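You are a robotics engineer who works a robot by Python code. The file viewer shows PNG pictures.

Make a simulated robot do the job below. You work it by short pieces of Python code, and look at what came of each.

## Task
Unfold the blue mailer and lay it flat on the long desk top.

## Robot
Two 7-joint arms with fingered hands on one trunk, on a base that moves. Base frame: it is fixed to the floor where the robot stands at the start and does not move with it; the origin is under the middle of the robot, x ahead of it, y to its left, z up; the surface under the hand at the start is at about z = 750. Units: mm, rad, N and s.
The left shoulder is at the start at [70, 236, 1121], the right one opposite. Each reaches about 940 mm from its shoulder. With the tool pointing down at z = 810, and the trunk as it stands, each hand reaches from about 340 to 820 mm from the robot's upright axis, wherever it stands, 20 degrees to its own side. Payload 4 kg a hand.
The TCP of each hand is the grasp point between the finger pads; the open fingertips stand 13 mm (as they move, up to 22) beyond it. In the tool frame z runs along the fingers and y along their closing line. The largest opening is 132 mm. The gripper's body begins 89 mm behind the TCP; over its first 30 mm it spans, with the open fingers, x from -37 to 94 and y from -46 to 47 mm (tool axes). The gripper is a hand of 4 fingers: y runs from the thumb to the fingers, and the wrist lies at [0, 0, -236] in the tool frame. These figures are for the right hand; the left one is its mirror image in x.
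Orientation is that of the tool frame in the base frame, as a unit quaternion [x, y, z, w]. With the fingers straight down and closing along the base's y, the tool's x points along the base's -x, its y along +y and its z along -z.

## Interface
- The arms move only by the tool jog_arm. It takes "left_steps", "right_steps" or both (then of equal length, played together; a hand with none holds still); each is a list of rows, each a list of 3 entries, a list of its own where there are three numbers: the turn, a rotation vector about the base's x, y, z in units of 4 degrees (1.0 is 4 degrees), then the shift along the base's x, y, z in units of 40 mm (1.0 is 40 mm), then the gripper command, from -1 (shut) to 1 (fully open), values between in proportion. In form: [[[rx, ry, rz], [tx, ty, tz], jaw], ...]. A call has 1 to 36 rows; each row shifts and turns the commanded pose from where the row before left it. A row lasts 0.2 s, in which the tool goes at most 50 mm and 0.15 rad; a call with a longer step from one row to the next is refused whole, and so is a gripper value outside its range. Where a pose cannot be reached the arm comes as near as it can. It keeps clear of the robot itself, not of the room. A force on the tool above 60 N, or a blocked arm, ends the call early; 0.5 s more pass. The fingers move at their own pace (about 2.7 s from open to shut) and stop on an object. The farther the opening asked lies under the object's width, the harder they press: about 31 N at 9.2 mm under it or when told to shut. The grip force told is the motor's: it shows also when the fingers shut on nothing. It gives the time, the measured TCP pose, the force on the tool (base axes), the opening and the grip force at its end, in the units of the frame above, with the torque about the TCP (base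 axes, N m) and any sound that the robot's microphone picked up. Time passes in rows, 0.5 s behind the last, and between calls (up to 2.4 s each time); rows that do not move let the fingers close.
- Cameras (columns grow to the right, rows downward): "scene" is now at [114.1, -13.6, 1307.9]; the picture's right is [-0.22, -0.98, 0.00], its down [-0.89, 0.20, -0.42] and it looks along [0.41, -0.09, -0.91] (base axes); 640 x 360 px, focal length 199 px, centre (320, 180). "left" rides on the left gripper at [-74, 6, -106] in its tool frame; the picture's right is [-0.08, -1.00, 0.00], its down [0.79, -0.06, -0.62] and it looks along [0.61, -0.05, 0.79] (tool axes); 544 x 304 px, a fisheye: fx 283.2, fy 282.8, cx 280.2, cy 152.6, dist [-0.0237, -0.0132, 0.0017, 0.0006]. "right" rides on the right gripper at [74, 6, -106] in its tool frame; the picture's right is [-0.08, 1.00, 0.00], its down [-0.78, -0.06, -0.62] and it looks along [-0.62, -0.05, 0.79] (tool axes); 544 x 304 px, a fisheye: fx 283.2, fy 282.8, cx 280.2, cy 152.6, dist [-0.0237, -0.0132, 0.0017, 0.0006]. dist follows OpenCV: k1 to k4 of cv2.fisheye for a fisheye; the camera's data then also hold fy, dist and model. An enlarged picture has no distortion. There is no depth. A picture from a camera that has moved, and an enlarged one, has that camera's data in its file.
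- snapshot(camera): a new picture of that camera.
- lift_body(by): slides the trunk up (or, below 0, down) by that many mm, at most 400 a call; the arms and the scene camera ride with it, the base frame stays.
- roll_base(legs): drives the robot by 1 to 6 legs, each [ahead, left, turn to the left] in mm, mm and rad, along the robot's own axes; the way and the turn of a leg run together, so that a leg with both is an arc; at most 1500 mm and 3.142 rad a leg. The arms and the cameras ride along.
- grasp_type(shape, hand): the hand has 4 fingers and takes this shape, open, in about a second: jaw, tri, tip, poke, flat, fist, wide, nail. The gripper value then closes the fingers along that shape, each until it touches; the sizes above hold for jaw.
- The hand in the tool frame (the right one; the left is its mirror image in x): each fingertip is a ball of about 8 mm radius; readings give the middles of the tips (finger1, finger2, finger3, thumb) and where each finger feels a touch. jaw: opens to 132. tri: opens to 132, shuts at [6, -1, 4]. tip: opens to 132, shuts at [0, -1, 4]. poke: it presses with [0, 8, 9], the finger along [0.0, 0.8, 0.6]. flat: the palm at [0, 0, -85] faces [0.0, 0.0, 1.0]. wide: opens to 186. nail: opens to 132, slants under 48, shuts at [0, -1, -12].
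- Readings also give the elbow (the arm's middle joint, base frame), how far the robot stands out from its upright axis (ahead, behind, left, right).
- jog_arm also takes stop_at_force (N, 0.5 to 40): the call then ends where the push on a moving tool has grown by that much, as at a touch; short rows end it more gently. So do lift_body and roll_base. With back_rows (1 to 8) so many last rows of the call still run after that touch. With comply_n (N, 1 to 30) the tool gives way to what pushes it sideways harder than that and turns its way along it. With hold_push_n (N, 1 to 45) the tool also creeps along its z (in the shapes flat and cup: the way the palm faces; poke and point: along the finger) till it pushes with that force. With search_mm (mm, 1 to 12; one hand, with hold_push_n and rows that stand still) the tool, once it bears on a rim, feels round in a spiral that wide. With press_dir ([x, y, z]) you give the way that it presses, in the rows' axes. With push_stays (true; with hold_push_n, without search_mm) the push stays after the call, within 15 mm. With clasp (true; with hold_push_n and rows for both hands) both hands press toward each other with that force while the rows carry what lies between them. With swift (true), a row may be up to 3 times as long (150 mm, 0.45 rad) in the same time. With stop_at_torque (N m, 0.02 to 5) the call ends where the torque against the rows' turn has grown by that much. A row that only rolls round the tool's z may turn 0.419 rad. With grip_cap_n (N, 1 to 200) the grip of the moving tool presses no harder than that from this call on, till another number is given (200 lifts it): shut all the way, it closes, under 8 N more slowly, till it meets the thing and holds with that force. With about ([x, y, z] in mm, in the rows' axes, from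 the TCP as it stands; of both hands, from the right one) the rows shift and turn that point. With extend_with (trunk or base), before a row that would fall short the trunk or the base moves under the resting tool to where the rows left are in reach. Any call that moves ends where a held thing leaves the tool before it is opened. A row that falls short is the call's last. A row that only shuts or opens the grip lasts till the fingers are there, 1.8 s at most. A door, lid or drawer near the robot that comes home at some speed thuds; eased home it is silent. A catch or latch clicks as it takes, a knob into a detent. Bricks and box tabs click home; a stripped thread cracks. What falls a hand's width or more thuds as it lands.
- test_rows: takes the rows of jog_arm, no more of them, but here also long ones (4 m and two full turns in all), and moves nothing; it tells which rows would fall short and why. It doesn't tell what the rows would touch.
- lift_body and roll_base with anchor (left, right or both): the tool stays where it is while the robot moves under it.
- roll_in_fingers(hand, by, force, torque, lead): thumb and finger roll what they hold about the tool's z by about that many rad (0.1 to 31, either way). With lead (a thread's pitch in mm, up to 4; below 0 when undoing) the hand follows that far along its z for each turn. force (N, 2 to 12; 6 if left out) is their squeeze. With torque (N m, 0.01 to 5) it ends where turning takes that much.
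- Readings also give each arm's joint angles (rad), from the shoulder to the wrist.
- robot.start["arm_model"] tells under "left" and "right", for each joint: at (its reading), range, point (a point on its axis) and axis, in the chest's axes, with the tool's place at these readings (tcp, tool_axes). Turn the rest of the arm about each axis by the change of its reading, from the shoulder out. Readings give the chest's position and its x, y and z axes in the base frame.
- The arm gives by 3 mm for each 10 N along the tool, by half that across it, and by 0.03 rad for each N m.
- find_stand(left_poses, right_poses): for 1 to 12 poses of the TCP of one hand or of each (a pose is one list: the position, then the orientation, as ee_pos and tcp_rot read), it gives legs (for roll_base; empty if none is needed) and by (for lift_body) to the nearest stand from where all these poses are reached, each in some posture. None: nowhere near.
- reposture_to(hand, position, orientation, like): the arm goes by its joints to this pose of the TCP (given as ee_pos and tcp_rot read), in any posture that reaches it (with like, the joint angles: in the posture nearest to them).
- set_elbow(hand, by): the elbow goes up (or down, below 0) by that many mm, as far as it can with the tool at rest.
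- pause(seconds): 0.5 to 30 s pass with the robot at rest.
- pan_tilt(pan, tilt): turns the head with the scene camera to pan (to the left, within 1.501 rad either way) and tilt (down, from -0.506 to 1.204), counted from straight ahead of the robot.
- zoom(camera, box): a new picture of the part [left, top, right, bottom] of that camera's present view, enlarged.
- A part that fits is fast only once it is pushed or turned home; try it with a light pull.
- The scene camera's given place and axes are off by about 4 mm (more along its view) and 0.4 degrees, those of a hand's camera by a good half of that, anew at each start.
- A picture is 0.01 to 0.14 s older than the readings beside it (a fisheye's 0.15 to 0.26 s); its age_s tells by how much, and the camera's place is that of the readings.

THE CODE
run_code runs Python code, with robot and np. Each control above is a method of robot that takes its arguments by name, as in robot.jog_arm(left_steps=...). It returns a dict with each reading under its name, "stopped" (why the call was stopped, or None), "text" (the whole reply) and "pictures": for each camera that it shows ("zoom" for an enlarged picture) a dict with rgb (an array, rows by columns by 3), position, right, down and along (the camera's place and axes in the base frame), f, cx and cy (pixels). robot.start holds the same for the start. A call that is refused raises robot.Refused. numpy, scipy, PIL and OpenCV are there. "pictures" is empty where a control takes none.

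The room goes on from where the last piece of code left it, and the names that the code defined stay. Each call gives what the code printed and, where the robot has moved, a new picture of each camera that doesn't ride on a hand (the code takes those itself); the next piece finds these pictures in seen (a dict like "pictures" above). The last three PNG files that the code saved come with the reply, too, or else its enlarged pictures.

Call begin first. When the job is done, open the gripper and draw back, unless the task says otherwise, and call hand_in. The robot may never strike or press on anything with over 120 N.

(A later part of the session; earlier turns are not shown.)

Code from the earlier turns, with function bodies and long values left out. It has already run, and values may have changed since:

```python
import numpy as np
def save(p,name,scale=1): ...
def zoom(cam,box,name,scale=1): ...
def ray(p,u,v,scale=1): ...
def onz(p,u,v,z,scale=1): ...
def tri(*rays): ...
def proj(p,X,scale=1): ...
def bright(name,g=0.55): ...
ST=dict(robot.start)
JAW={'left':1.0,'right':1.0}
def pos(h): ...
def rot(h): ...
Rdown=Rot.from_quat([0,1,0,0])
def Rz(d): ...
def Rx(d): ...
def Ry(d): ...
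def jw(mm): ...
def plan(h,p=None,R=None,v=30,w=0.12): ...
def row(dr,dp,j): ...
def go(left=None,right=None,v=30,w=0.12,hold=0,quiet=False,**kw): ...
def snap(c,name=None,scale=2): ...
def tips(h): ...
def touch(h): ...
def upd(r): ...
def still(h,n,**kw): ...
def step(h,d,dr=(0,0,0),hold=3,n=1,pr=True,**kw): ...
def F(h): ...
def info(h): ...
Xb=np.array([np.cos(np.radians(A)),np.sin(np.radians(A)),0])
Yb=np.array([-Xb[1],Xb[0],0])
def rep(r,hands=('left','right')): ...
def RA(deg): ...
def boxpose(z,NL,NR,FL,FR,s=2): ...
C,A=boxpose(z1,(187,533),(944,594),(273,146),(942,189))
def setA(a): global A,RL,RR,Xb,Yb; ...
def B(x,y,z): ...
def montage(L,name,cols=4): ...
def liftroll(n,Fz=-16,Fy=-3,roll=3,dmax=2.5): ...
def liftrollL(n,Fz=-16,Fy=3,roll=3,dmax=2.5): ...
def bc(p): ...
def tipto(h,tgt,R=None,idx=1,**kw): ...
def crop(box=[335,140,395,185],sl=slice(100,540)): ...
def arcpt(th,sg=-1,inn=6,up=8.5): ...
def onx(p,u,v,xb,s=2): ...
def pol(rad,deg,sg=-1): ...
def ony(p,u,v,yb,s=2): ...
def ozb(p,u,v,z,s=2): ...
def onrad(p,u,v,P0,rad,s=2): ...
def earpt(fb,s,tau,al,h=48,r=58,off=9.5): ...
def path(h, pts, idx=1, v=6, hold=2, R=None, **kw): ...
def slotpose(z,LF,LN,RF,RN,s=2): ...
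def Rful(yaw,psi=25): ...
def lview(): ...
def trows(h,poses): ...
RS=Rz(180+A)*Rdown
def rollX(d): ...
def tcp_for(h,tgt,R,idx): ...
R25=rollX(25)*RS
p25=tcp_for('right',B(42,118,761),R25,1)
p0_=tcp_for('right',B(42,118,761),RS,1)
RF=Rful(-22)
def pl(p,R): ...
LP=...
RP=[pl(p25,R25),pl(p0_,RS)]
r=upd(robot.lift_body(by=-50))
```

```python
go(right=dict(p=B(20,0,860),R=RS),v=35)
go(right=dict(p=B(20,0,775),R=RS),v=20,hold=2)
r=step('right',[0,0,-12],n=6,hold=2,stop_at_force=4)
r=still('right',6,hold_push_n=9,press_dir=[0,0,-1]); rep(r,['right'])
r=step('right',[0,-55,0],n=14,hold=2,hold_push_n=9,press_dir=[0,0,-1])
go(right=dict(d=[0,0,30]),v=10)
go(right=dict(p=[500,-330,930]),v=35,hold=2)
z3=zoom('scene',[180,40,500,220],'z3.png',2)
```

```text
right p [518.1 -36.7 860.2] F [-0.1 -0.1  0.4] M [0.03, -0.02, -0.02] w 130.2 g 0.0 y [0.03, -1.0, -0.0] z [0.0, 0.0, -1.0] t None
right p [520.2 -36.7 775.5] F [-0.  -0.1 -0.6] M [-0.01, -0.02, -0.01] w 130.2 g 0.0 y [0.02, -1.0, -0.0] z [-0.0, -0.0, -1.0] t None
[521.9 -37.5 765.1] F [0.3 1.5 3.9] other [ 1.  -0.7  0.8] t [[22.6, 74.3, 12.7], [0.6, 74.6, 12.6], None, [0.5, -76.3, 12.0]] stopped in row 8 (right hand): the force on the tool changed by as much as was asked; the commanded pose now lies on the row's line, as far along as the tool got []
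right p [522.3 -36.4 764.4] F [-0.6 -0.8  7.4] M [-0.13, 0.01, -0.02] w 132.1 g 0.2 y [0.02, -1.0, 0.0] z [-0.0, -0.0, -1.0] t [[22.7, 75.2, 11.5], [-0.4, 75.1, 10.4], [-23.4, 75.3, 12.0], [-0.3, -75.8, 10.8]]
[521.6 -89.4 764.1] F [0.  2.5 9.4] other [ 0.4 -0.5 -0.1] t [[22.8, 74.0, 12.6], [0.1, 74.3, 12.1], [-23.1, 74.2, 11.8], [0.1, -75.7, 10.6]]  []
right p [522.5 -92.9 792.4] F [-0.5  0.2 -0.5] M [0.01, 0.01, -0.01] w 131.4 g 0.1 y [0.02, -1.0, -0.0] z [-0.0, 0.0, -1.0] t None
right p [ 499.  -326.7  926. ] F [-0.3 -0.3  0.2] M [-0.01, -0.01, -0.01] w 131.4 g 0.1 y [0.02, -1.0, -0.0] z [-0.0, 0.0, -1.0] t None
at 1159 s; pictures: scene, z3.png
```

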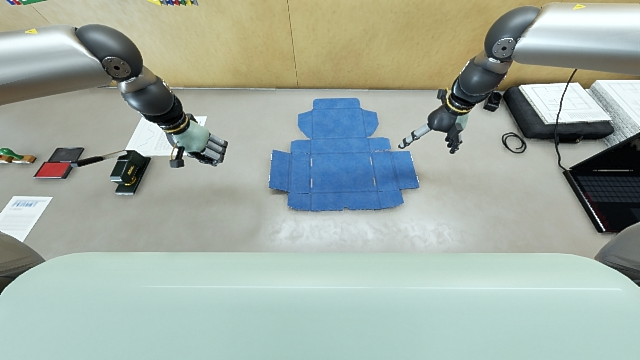

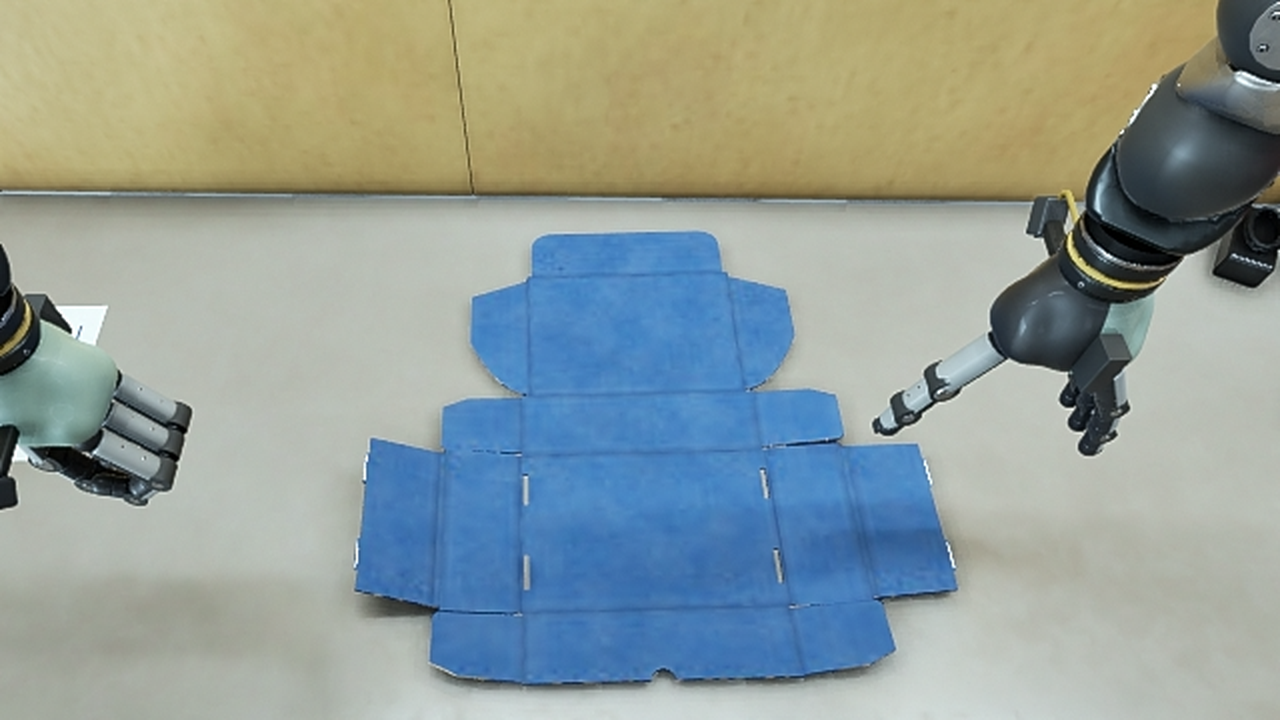

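```python
c_,a_=slotpose(z3,(526,489),(527,572),(765,483),(777,566))
setA(a_); C=c_+Yb*3
for nm,uv in dict(Lfar=(371,438),Lnear=(356,591),Rfar=(918,444),Rnear=(957,590)).items():
    print(nm, onx(z3,*uv,85 if 'far' in nm else -85,2))
for nm,uv in dict(Lcf=(442,452),Lcn=(435,607),Lhf=(521,455),Lhn=(520,611),Rhf=(769,450),Rhn=(789,605),Rcf=(847,447),Rcn=(876,598)).items():
    print(nm, bc(onz(z3,*uv,752.7,2)))
RS=Rz(180+A)*Rdown; R25=rollX(28)*RS; RF=Rful(-22)
p25=tcp_for('right',B(42,118,761),R25,1); p0_=tcp_for('right',B(42,118,761),RS,1)
trows('right',[(p25+[0,0,100],R25),(p25,R25),(p0_,RS),(p0_+[0,0,-3],rollX(-3)*RS)])
trows('left',[(tcp_for('left',B(-110,290,830),RF,3),RF),(tcp_for('left',B(-108,256,775),RF,3),RF),(tcp_for('left',B(-115,256,762),RF,3),RF),(tcp_for('left',B(-78,222,760.5),RF,3),RF)])
```

```text
[array([449.8,  32.3, 752.7]), array([ 456.6, -206.6,  752.7]), array([542.5,  35.2, 752.7]), array([ 550.1, -205.8,  752.7])] [499.8 -86.3 752.7] 1.7062520201979308
Lfar [ 85.  267.2 791.7]
Lnear [-85.  264.6 802.9]
Rfar [  85.  -285.5  759.5]
Rnear [ -85.  -277.1  771.7]
Lcf [ 93.5 203.2 752.7]
Lcn [-80.2 203.  752.7]
Lhf [ 87.5 121.9 752.7]
Lhn [-86.5 123.8 752.7]
Rhf [  86.5 -133.9  752.7]
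Rhn [ -87.5 -127.1  752.7]
Rcf [  88.  -215.   752.7]
Rcn [ -82.6 -209.8  752.7]
every row is in reach
right fingertips at the last pose, as now bent (base frame): [[561.0, 34.0, 765.0], [538.0, 34.0, 765.0], [515.0, 32.0, 765.0], [533.0, 183.0, 758.0]]
every row is in reach
left fingertips at the last pose, as now bent (base frame): [[401.0, 117.0, 799.0], [409.0, 138.0, 799.0], [417.0, 160.0, 799.0], [414.0, 136.0, 761.0]]
at 1159 s; pictures: scene
```

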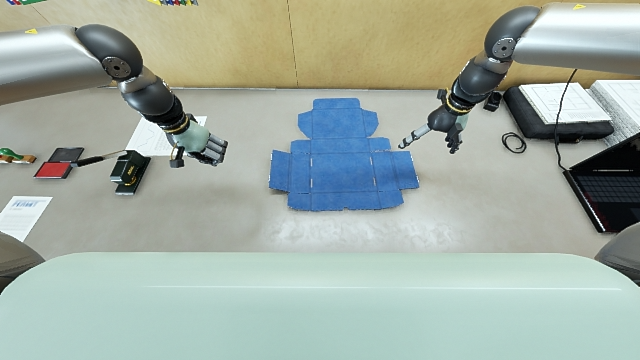

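```python
p25=tcp_for('right',B(42,114,761),R25,1)
go(right=dict(p=p25+[0,-20,90],R=R25),v=35)
go(right=dict(p=p25+[0,0,10],R=R25),v=15,hold=2)
print([bc(t) for t in tips('right')])
r=step('right',[0,0,-14],n=7,hold=2,stop_at_force=4)
print([bc(t) for t in tips('right')])
r=still('right',8,hold_push_n=10,press_dir=[0,0,-1],push_stays=True); rep(r,['right'])
print([bc(t) for t in tips('right')])
snap('right','r.png',2)
```

```text
right p [538.7  73.3 892.1] F [ 1.1 -0.2  0.1] M [0.01, -0.02, -0.01] w 131.4 g 0.1 y [0.03, -0.88, -0.47] z [-0.01, 0.47, -0.88] t None
right p [534.2  93.5 809.3] F [-0.2 -0.1 -0.2] M [0.0, -0.03, -0.01] w 131.4 g 0.0 y [0.03, -0.88, -0.47] z [-0.01, 0.47, -0.88] t None
[array([ 62.3, 113.4, 770.1]), array([ 40.4, 114.3, 769.5]), array([ 17.4, 113.3, 770.4]), array([ 39.3, 243.8, 842.2])]
[533.1  91.  801.3] F [0.3 0.3 0.3] other [ 0.3 -0.3 -0.6] t None stopped in row 6 (right hand): the force on the tool changed by as much as was asked; the commanded pose now lies on the row's line, as far along as the tool got []
[array([ 61.1, 110.7, 762.5]), array([ 39.2, 111.6, 761.9]), array([ 16.2, 110.6, 762.8]), array([ 38.1, 241.5, 833.9])]
right p [534.   91.5 799.6] F [-1.1  0.4  9.2] M [-0.67, -0.04, -0.15] w 131.3 g 0.2 y [0.02, -0.89, -0.45] z [-0.01, 0.45, -0.89] t [[23.1, 80.9, 10.4], [-1.6, 81.3, 11.5], [-23.3, 80.2, 11.2], None]
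[array([ 61.8, 110.5, 761.8]), array([ 39.9, 110.2, 760.7]), array([ 16.9, 110.5, 762.1]), array([ 39.3, 242.5, 831. ])]
at 1168 s; pictures: scene, r.png
```

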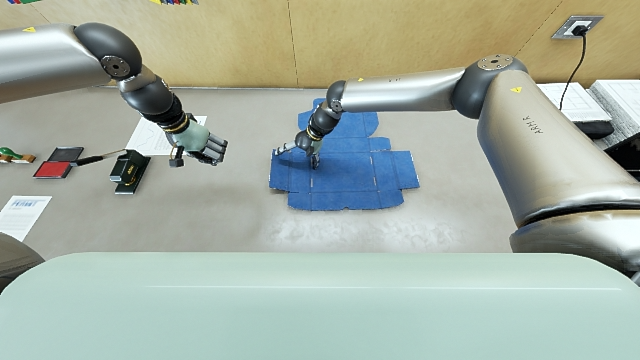

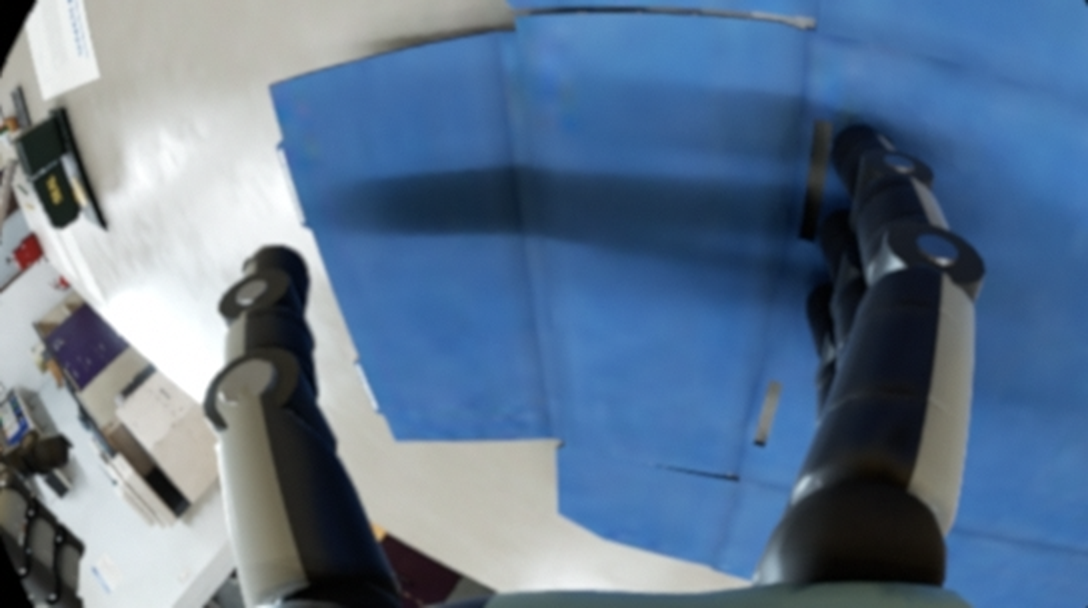

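```python
step('right',[0,0,6],n=2,hold=1)
tipto('right',B(42,118,767),R25,1,v=4,hold=2)
r=still('right',10,hold_push_n=10,press_dir=[0,0,-1],push_stays=True); rep(r,['right'])
print([bc(t) for t in tips('right')])
tipto('left',B(-112,300,840),RF,3,v=30,hold=2)
print([bc(t) for t in tips('left')])
tipto('left',B(-112,262,780),RF,3,v=10,hold=2,stop_at_force=3)
print([bc(t) for t in tips('left')])
snap('left','l.png',2); snap('right','r.png',2); z=zoom('scene',[200,110,380,230],'z.png',2)
```

```text
[534.9  92.5 801. ] F [0.1 0.1 0.4] other [0.  0.4 0.1] t None  []
right p [534.6  98.9 808. ] F [0.3 0.  0.5] M [0.01, 0.0, 0.0] w 131.5 g 0.1 y [0.03, -0.88, -0.47] z [-0.02, 0.47, -0.88] t None
right p [535.6  97.8 798.8] F [-0.7 -0.3  8. ] M [-0.73, 0.12, -0.03] w 132.0 g 0.1 y [0.03, -0.89, -0.46] z [-0.01, 0.45, -0.89] t [[23.5, 80.9, 10.5], [-0.1, 81.6, 10.8], [-23.0, 81.0, 10.6], None]
[array([ 64.5, 117.6, 760.2]), array([ 42.1, 116.5, 759.8]), array([ 18.1, 116.7, 758.9]), array([ 40.6, 248.7, 830.4])]
left p [377.5 212.3 841.6] F [ 0.1  0.1 -0.1] M [0.0, 0.01, -0.01] w 0.1 g 0.1 y [0.85, -0.31, 0.42] z [0.39, -0.14, -0.91] t None
[array([-125.5,  279.8,  875.9]), array([-116.5,  300.6,  875.7]), array([-108.2,  322.1,  876.4]), array([-111.6,  298.3,  838.3])]
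left p [375.9 174.3 784.6] F [ 0.1  0.1 -0. ] M [-0.02, 0.0, 0.01] w 0.1 g 0.1 y [0.85, -0.31, 0.42] z [0.39, -0.15, -0.91] t None
[array([-128.2,  241.9,  819. ]), array([-119.3,  262.7,  818.7]), array([-111. ,  284.2,  819.4]), array([-114.4,  260.3,  781.3])]
at 1180 s; pictures: scene, l.png, r.png, z.png
```

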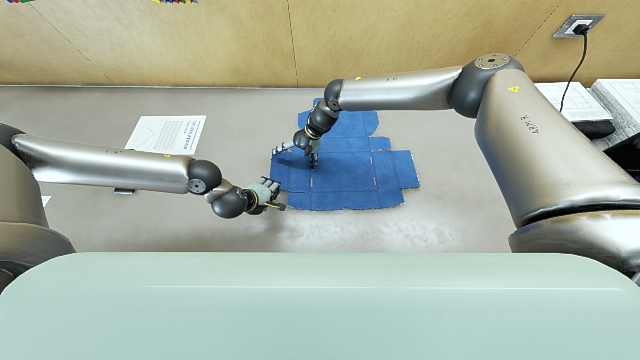

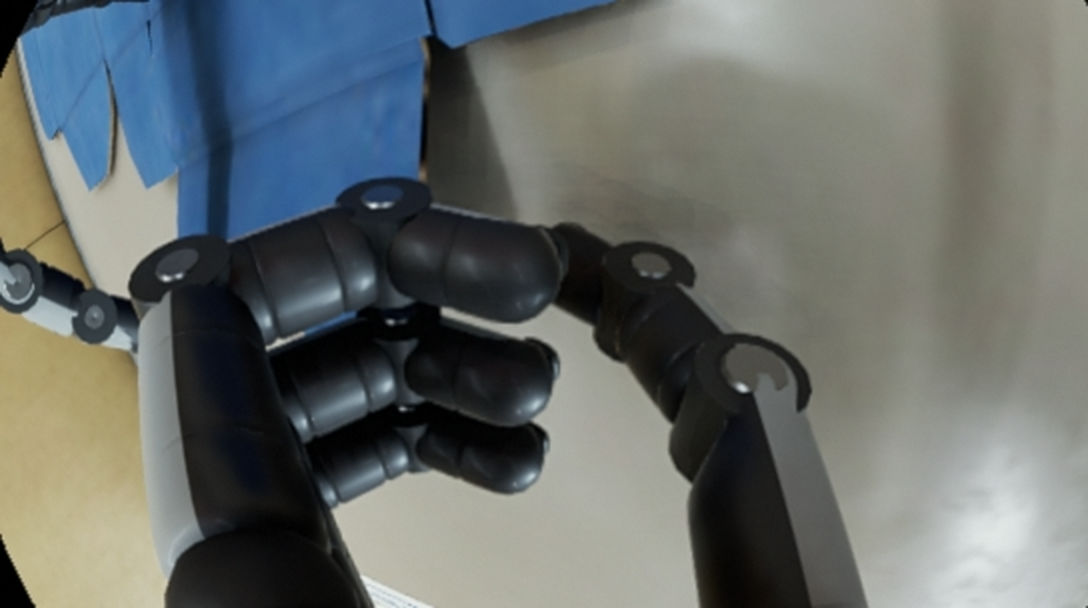

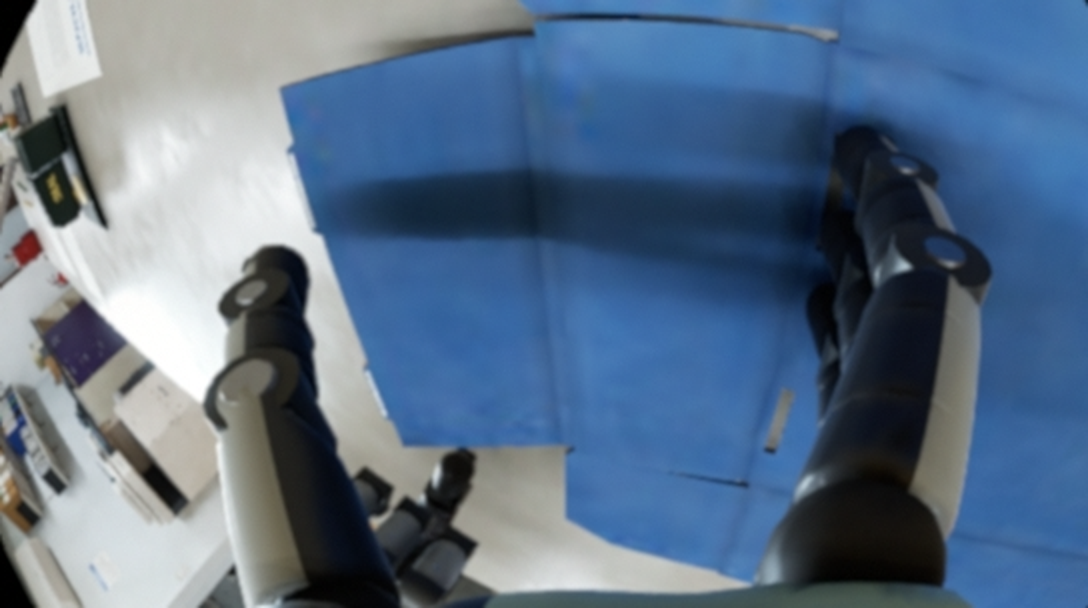

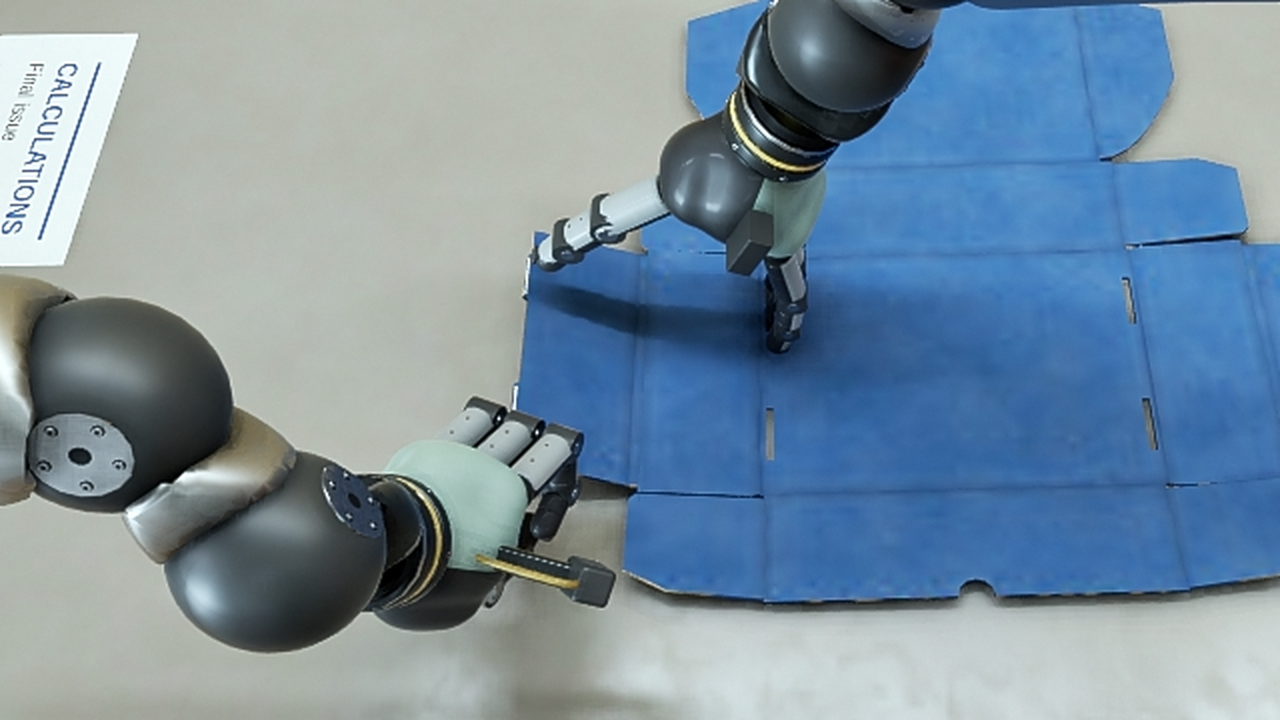

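```python
def rolldn(deg,push,n=None,hold=3,stays=True):
    n=n or max(2,int(abs(deg)/1.2))
    ab=tips('right')[1]-pos('right')
    r=upd(robot.jog_arm(right_steps=[row(-Xb*np.radians(deg)/n,[0,0,0],JAW['right'])]*n+[row([0,0,0],[0,0,0],JAW['right'])]*hold,about=list(map(float,ab)),hold_push_n=push,press_dir=[0,0,-1],push_stays=stays))
    print('fing',bc(tips('right')[1]),'thumb',bc(tips('right')[3]),'F',F('right'),'M',ST['right_moment'],ST.get('right_touch'),'left F',F('left'),r['stopped'] or '')
    return r
rolldn(10,10); rolldn(5,10)
snap('right','r.png',2); z=zoom('scene',[200,110,380,230],'z.png',2)
```

```text
fing [ 40.5 117.7 761.1] thumb [ 39.2 260.4 807.6] F [-0.3  0.8  8. ] M [-0.66, 0.06, -0.04] [[22.5, 80.9, 11.3], [-0.8, 82.7, 10.9], [-24.6, 81.3, 10.4], None] left F [-0.2 -0.2 -0. ] 
fing [ 41.4 118.6 759.4] thumb [ 39.8 264.6 794.6] F [-0.6  1.8  8.7] M [-0.75, -0.02, -0.05] [None, [0.0, 81.4, 12.2], [-22.5, 75.6, 12.9], None] left F [-0.1  0.2 -0.2]
at 1184 s; pictures: scene, r.png, z.png
```

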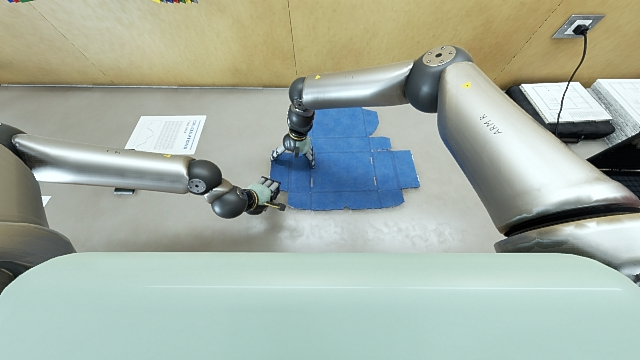

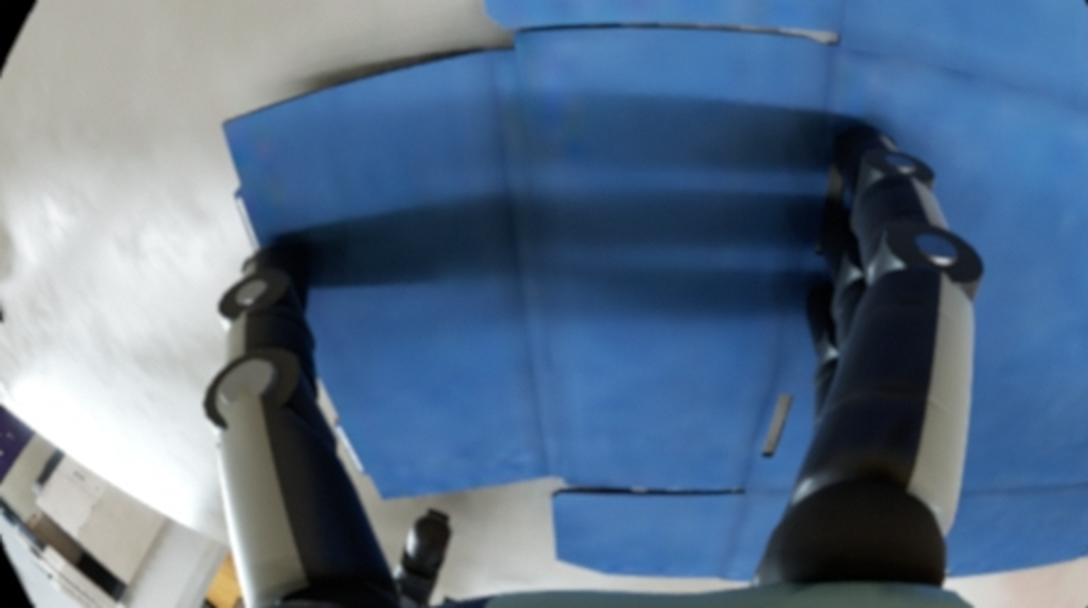

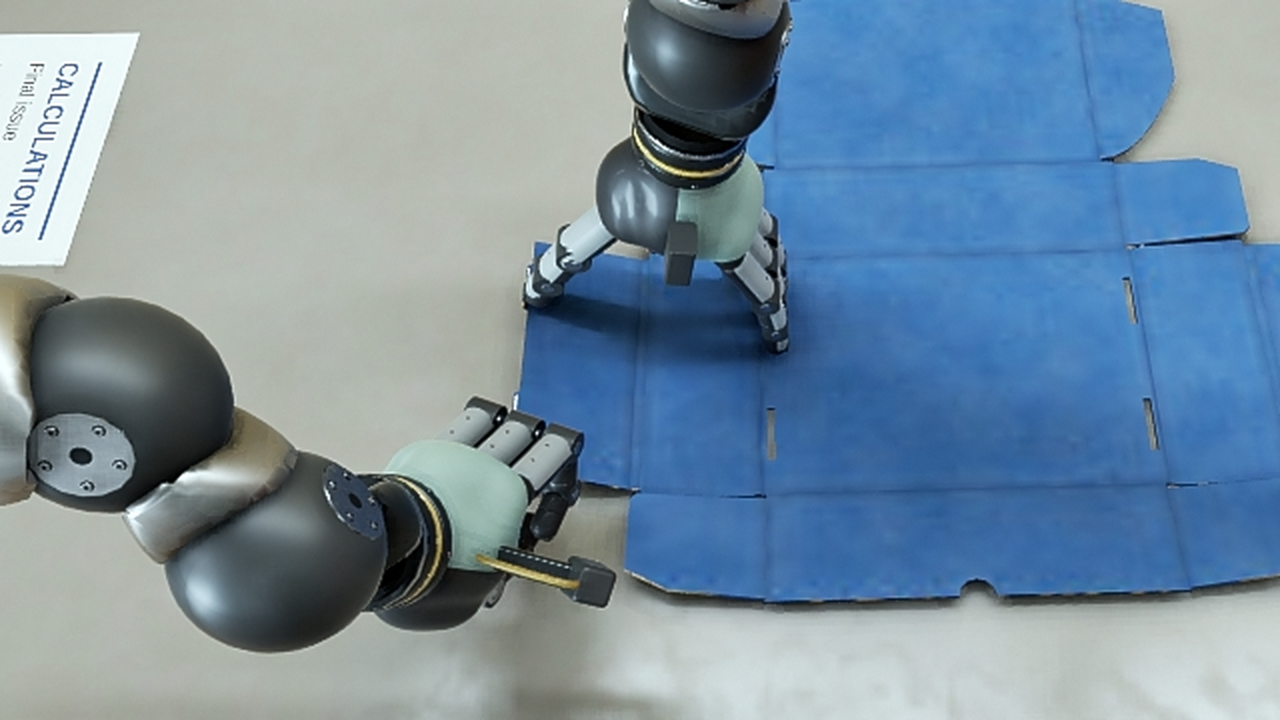

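```python
rolldn(2,10)
path('left',[B(-110,258,768)],idx=3,v=4,stop_at_force=3)
path('left',[B(-108,258,760.5)],idx=3,v=2,stop_at_force=2.5)
print([bc(t) for t in tips('left')])
path('left',[B(-95,258,760.8),B(-79,257,760.8)],idx=3,v=3,stop_at_force=3)
print([bc(t) for t in tips('left')])
snap('left','l.png',2);snap('right','r.png',2); z=zoom('scene',[200,110,380,230],'z.png',2)
```

```text
fing [ 41.2 117.3 759.7] thumb [ 39.3 263.7 788.1] F [0.1 1.9 8.6] M [-0.63, 0.1, -0.01] [[22.7, 75.0, 12.2], [-0.9, 79.9, 10.9], [-23.9, 79.9, 11.2], None] left F [ 0.2 -0.  -0.1] 
left tip [-107.9  257.6  769. ] F [ 0.1 -0.2 -0.4] None 
left tip [-109.3  257.9  758.3] F [ 0.1 -0.   0.6] None 
[array([-123.2,  239.5,  796. ]), array([-114.2,  260.2,  795.7]), array([-105.9,  281.8,  796.4]), array([-109.3,  257.9,  758.3])]
left tip [-76.7 258.6 763.1] F [-0.1  0.6 -0.2] None 
[array([-90.5, 240.2, 800.8]), array([-81.6, 261. , 800.5]), array([-73.2, 282.5, 801.1]), array([-76.7, 258.6, 763.1])]
at 1192 s; pictures: scene, l.png, r.png, z.png
```

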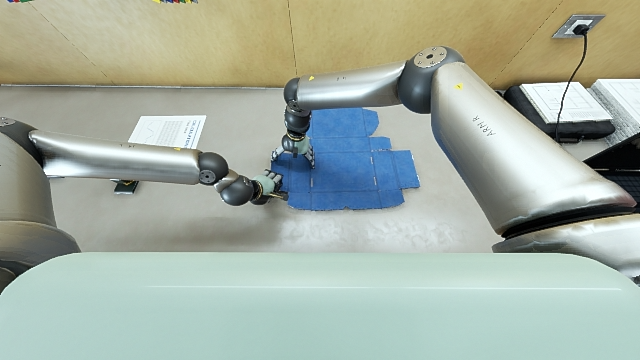

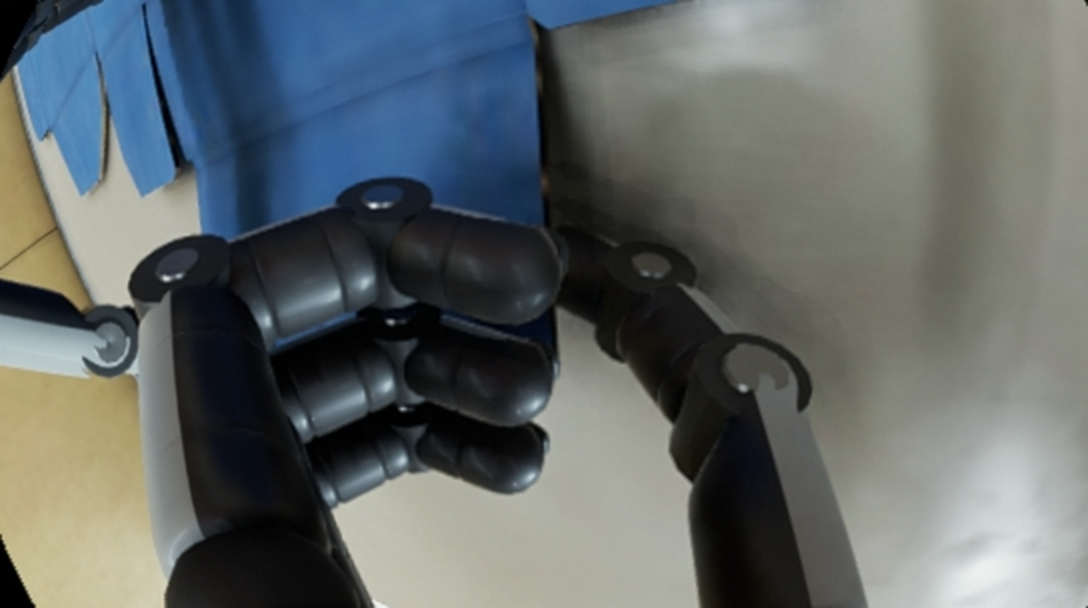

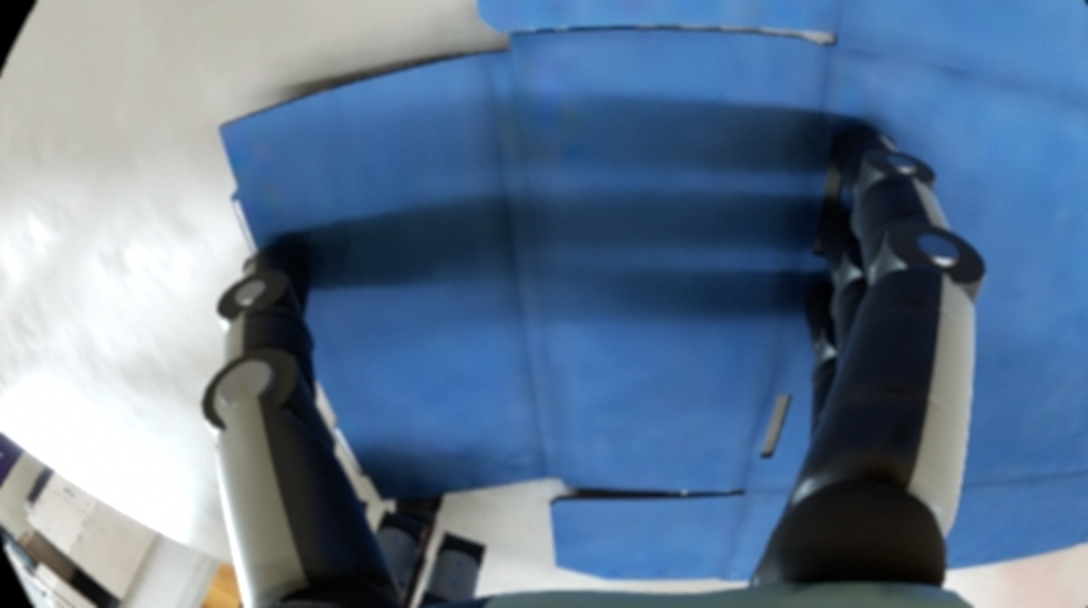

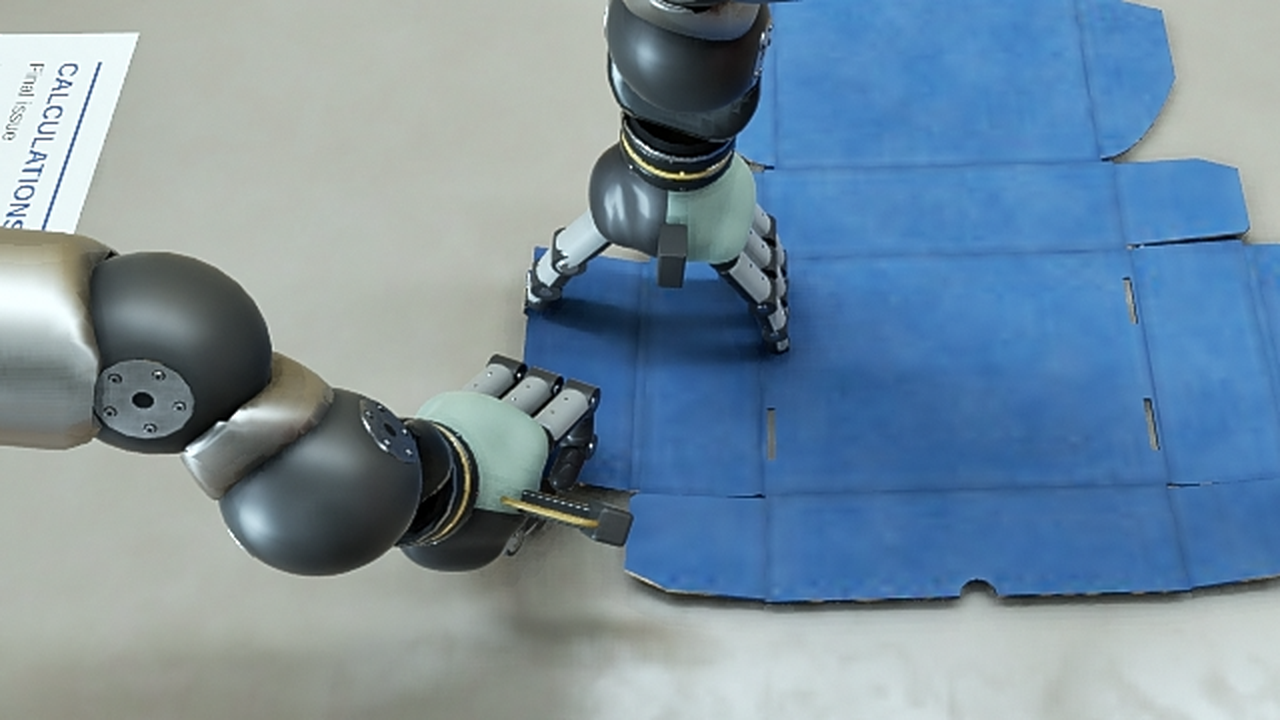

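```python
path('left',[B(-79,245,760.3)],idx=3,v=3,stop_at_force=3)
rolldn(-3,10)
path('left',[B(-78,234,760.3),B(-78,223,760.3)],idx=3,v=2.5,stop_at_force=4)
print([bc(t) for t in tips('left')])
snap('left','l.png',2);snap('right','r.png',2); z=zoom('scene',[200,110,380,230],'z.png',2)
```

```text
left tip [-80.9 246.5 761. ] F [0.3 1.  0.1] [None, None, None, [-1.2, 2.5, 1.6]] 
fing [ 39.1 116.  760.5] thumb [ 38.3 261.7 793.6] F [-0.6  1.6 11.7] M [-0.83, 0.04, 0.03] [None, [-0.5, 80.3, 11.0], [-22.5, 79.5, 11.2], None] left F [-0.4 -0.1  0.6] 
left tip [-76.6 222.5 758.4] F [ 0.5  0.8 -0.3] [None, None, None, [-1.3, 1.3, -6.4]] 
[array([-90.1, 203.7, 796. ]), array([-81.1, 224.5, 795.7]), array([-72.8, 246. , 796.3]), array([-76.6, 222.5, 758.4])]
at 1197 s; pictures: scene, l.png, r.png, z.png
```

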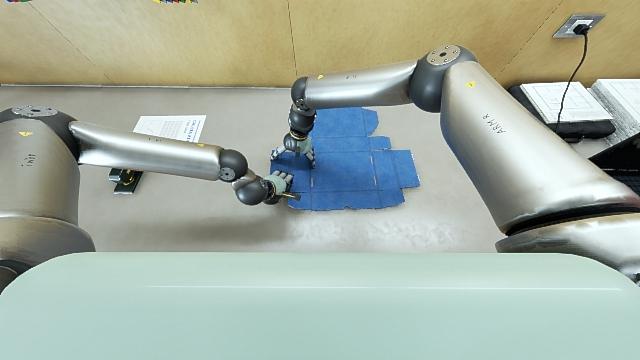

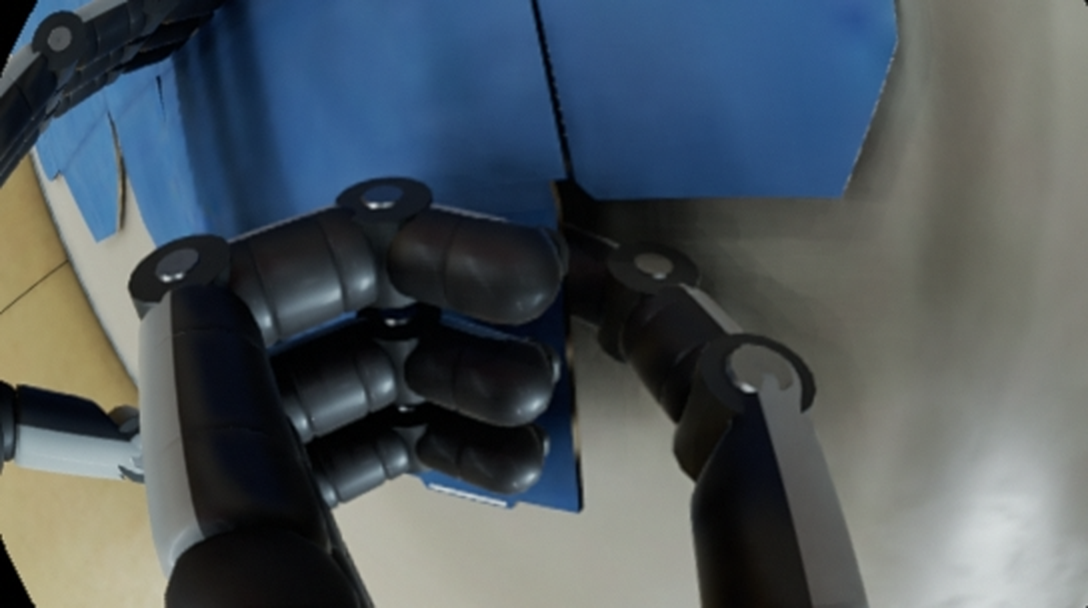

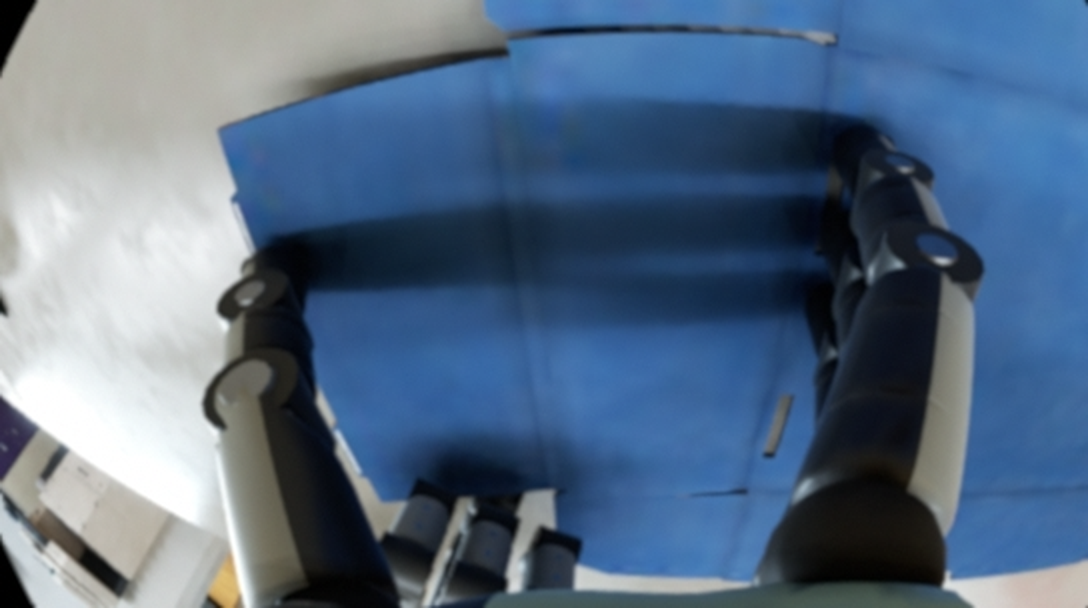

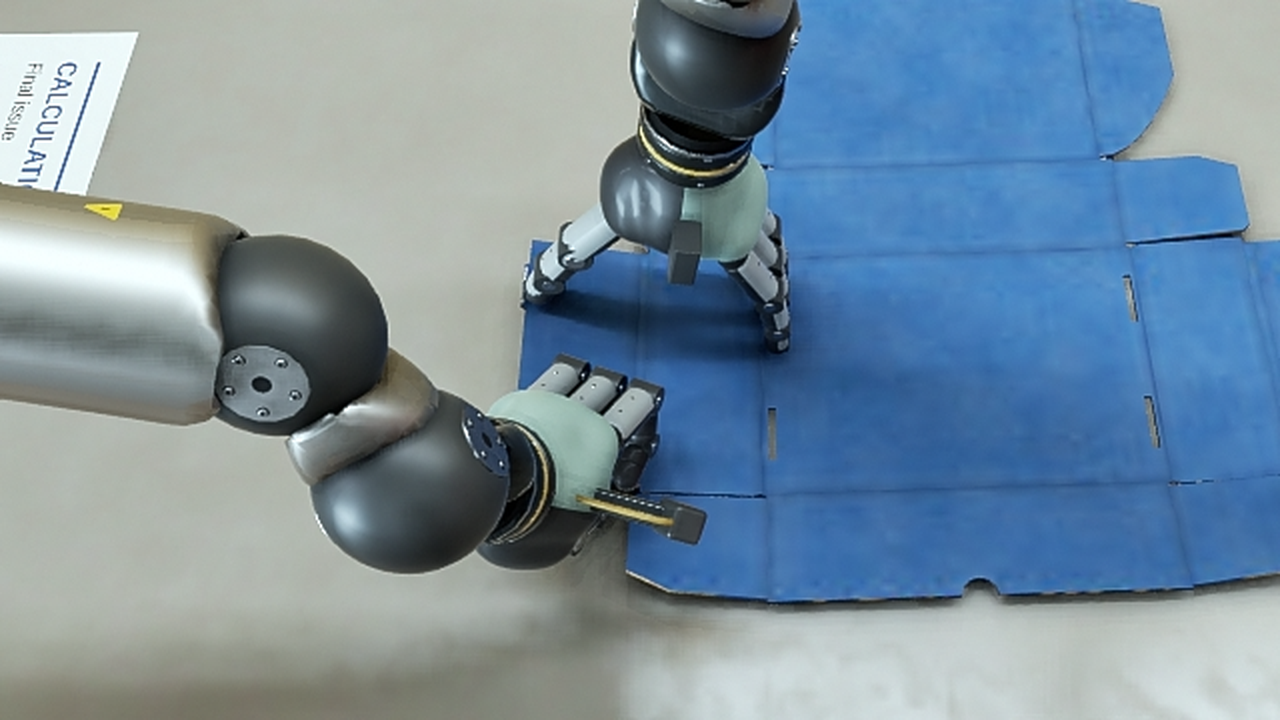

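```python
rolldn(4,12); print(bc(tips('left')[3]))
rolldn(3,14); print(bc(tips('left')[3]))
rolldn(3,16); print(bc(tips('left')[3]))
snap('left','l.png',2);snap('right','r.png',2); z=zoom('scene',[200,110,380,230],'z.png',2)
```

```text
fing [ 40.7 118.9 760. ] thumb [ 39.3 266.7 787.5] F [ 0.7  2.1 10. ] M [-0.59, -0.03, 0.02] [[23.0, 79.5, 10.8], [-1.4, 79.9, 11.1], [-23.9, 80.2, 11.3], [0.4, -76.1, 11.7]] left F [-0.1  0.4 -0.8] 
[-76.5 221.5 758. ]
fing [ 42.  118.  759.8] thumb [ 41.6 267.1 778.4] F [ 0.7  2.7 12.6] M [-0.72, 0.04, 0.01] [[23.0, 77.4, 12.0], [0.5, 74.3, 11.7], [-23.7, 78.8, 11.0], [-0.2, -73.8, 11.6]] left F [-0.4 -0.3 -0.9] 
[-76.5 221.4 757.9]
fing [ 41.1 118.4 759.2] thumb [ 39.7 266.7 770.6] F [ 1.2  2.7 14.1] M [-0.59, 0.09, -0.03] [[22.8, 73.5, 11.1], [-0.7, 76.0, 12.3], [-23.0, 77.6, 11.7], [0.2, -72.9, 10.4]] left F [-0.1 -1.8 -1.5] 
[-76.4 221.2 757.6]
at 1202 s; pictures: scene, l.png, r.png, z.png
```

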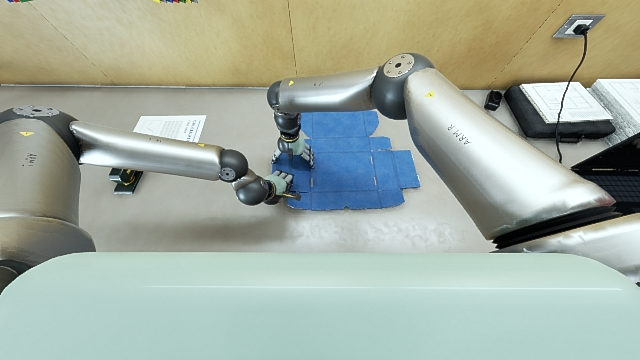

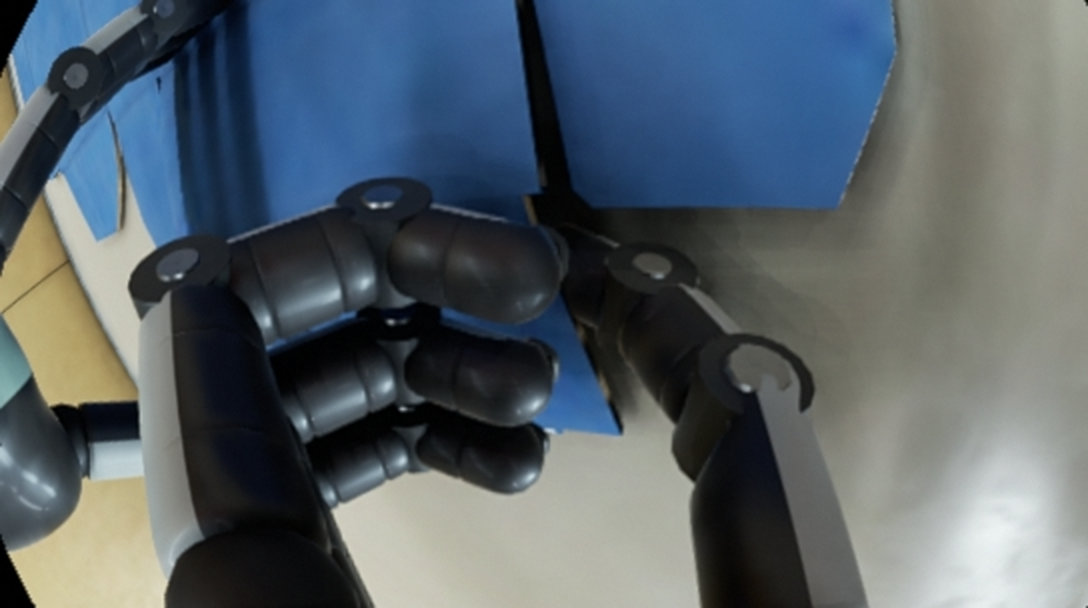

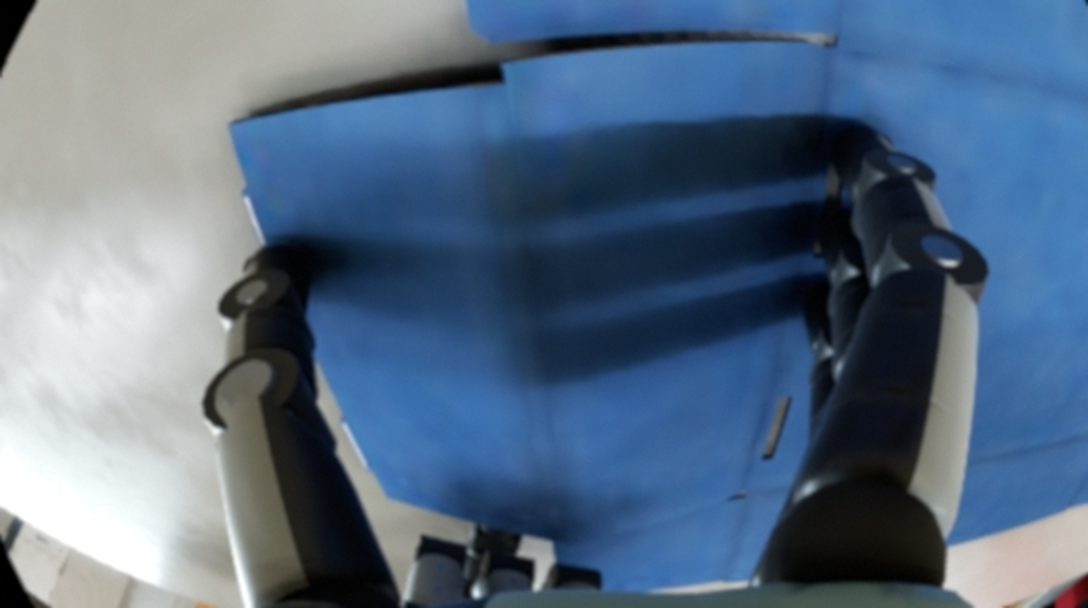

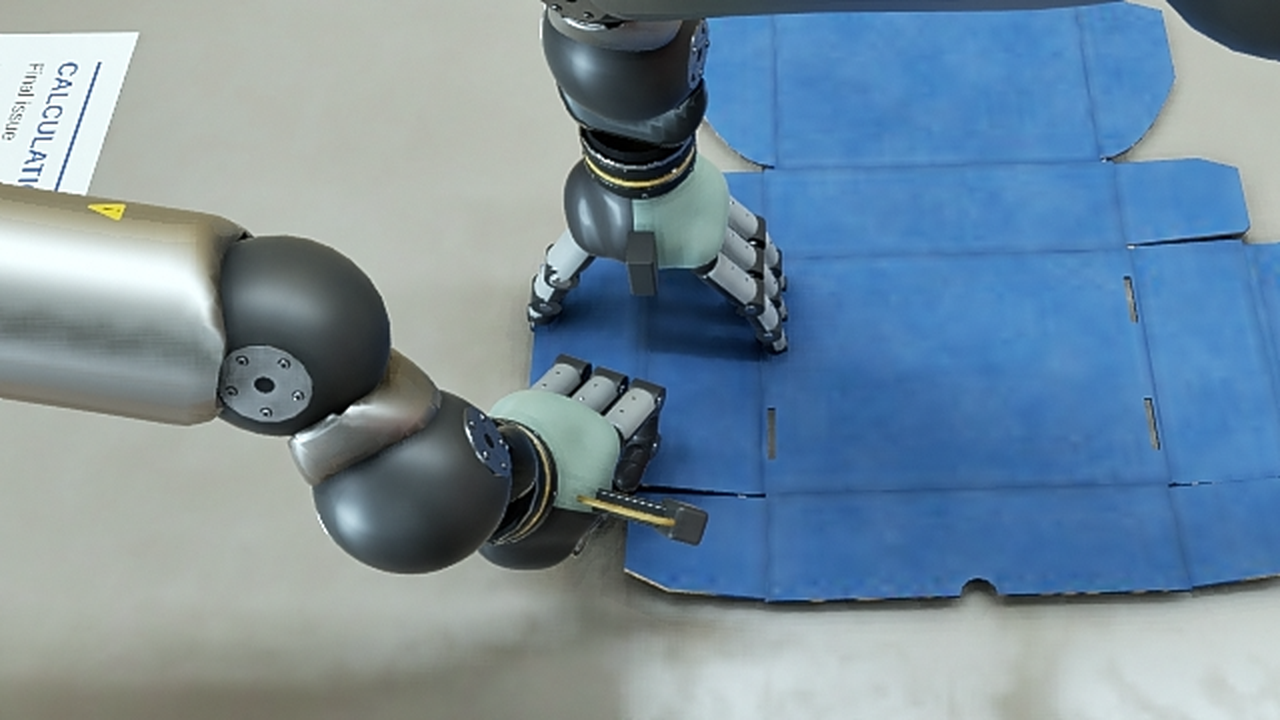

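```python
rolldn(2,18); print(bc(tips('left')[3]))
rolldn(1.5,18,hold=6); print(bc(tips('left')[3]))
snap('left','l.png',2);snap('right','r.png',2)
```

```text
fing [ 41.7 119.9 759. ] thumb [ 42.2 269.9 762.8] F [ 0.1  3.7 16.4] M [-0.77, 0.04, -0.08] [[23.5, 74.4, 11.4], [0.9, 74.5, 11.8], [-24.3, 77.9, 10.9], [0.5, -73.0, 11.2]] left F [-0.3 -2.1 -1.2] 
[-77.7 222.1 760.6]
fing [ 41.5 120.1 758.2] thumb [ 40.6 270.1 761.7] F [-0.6  2.2 18.1] M [-0.22, -0.06, -0.05] [[22.7, 76.0, 10.3], [0.2, 72.9, 10.8], [-23.2, 75.3, 11.1], [0.1, -74.2, 10.1]] left F [ 0.2 -1.4 -2.1] 
[-77.7 221.9 759.2]
at 1206 s; pictures: scene, l.png, r.png
```

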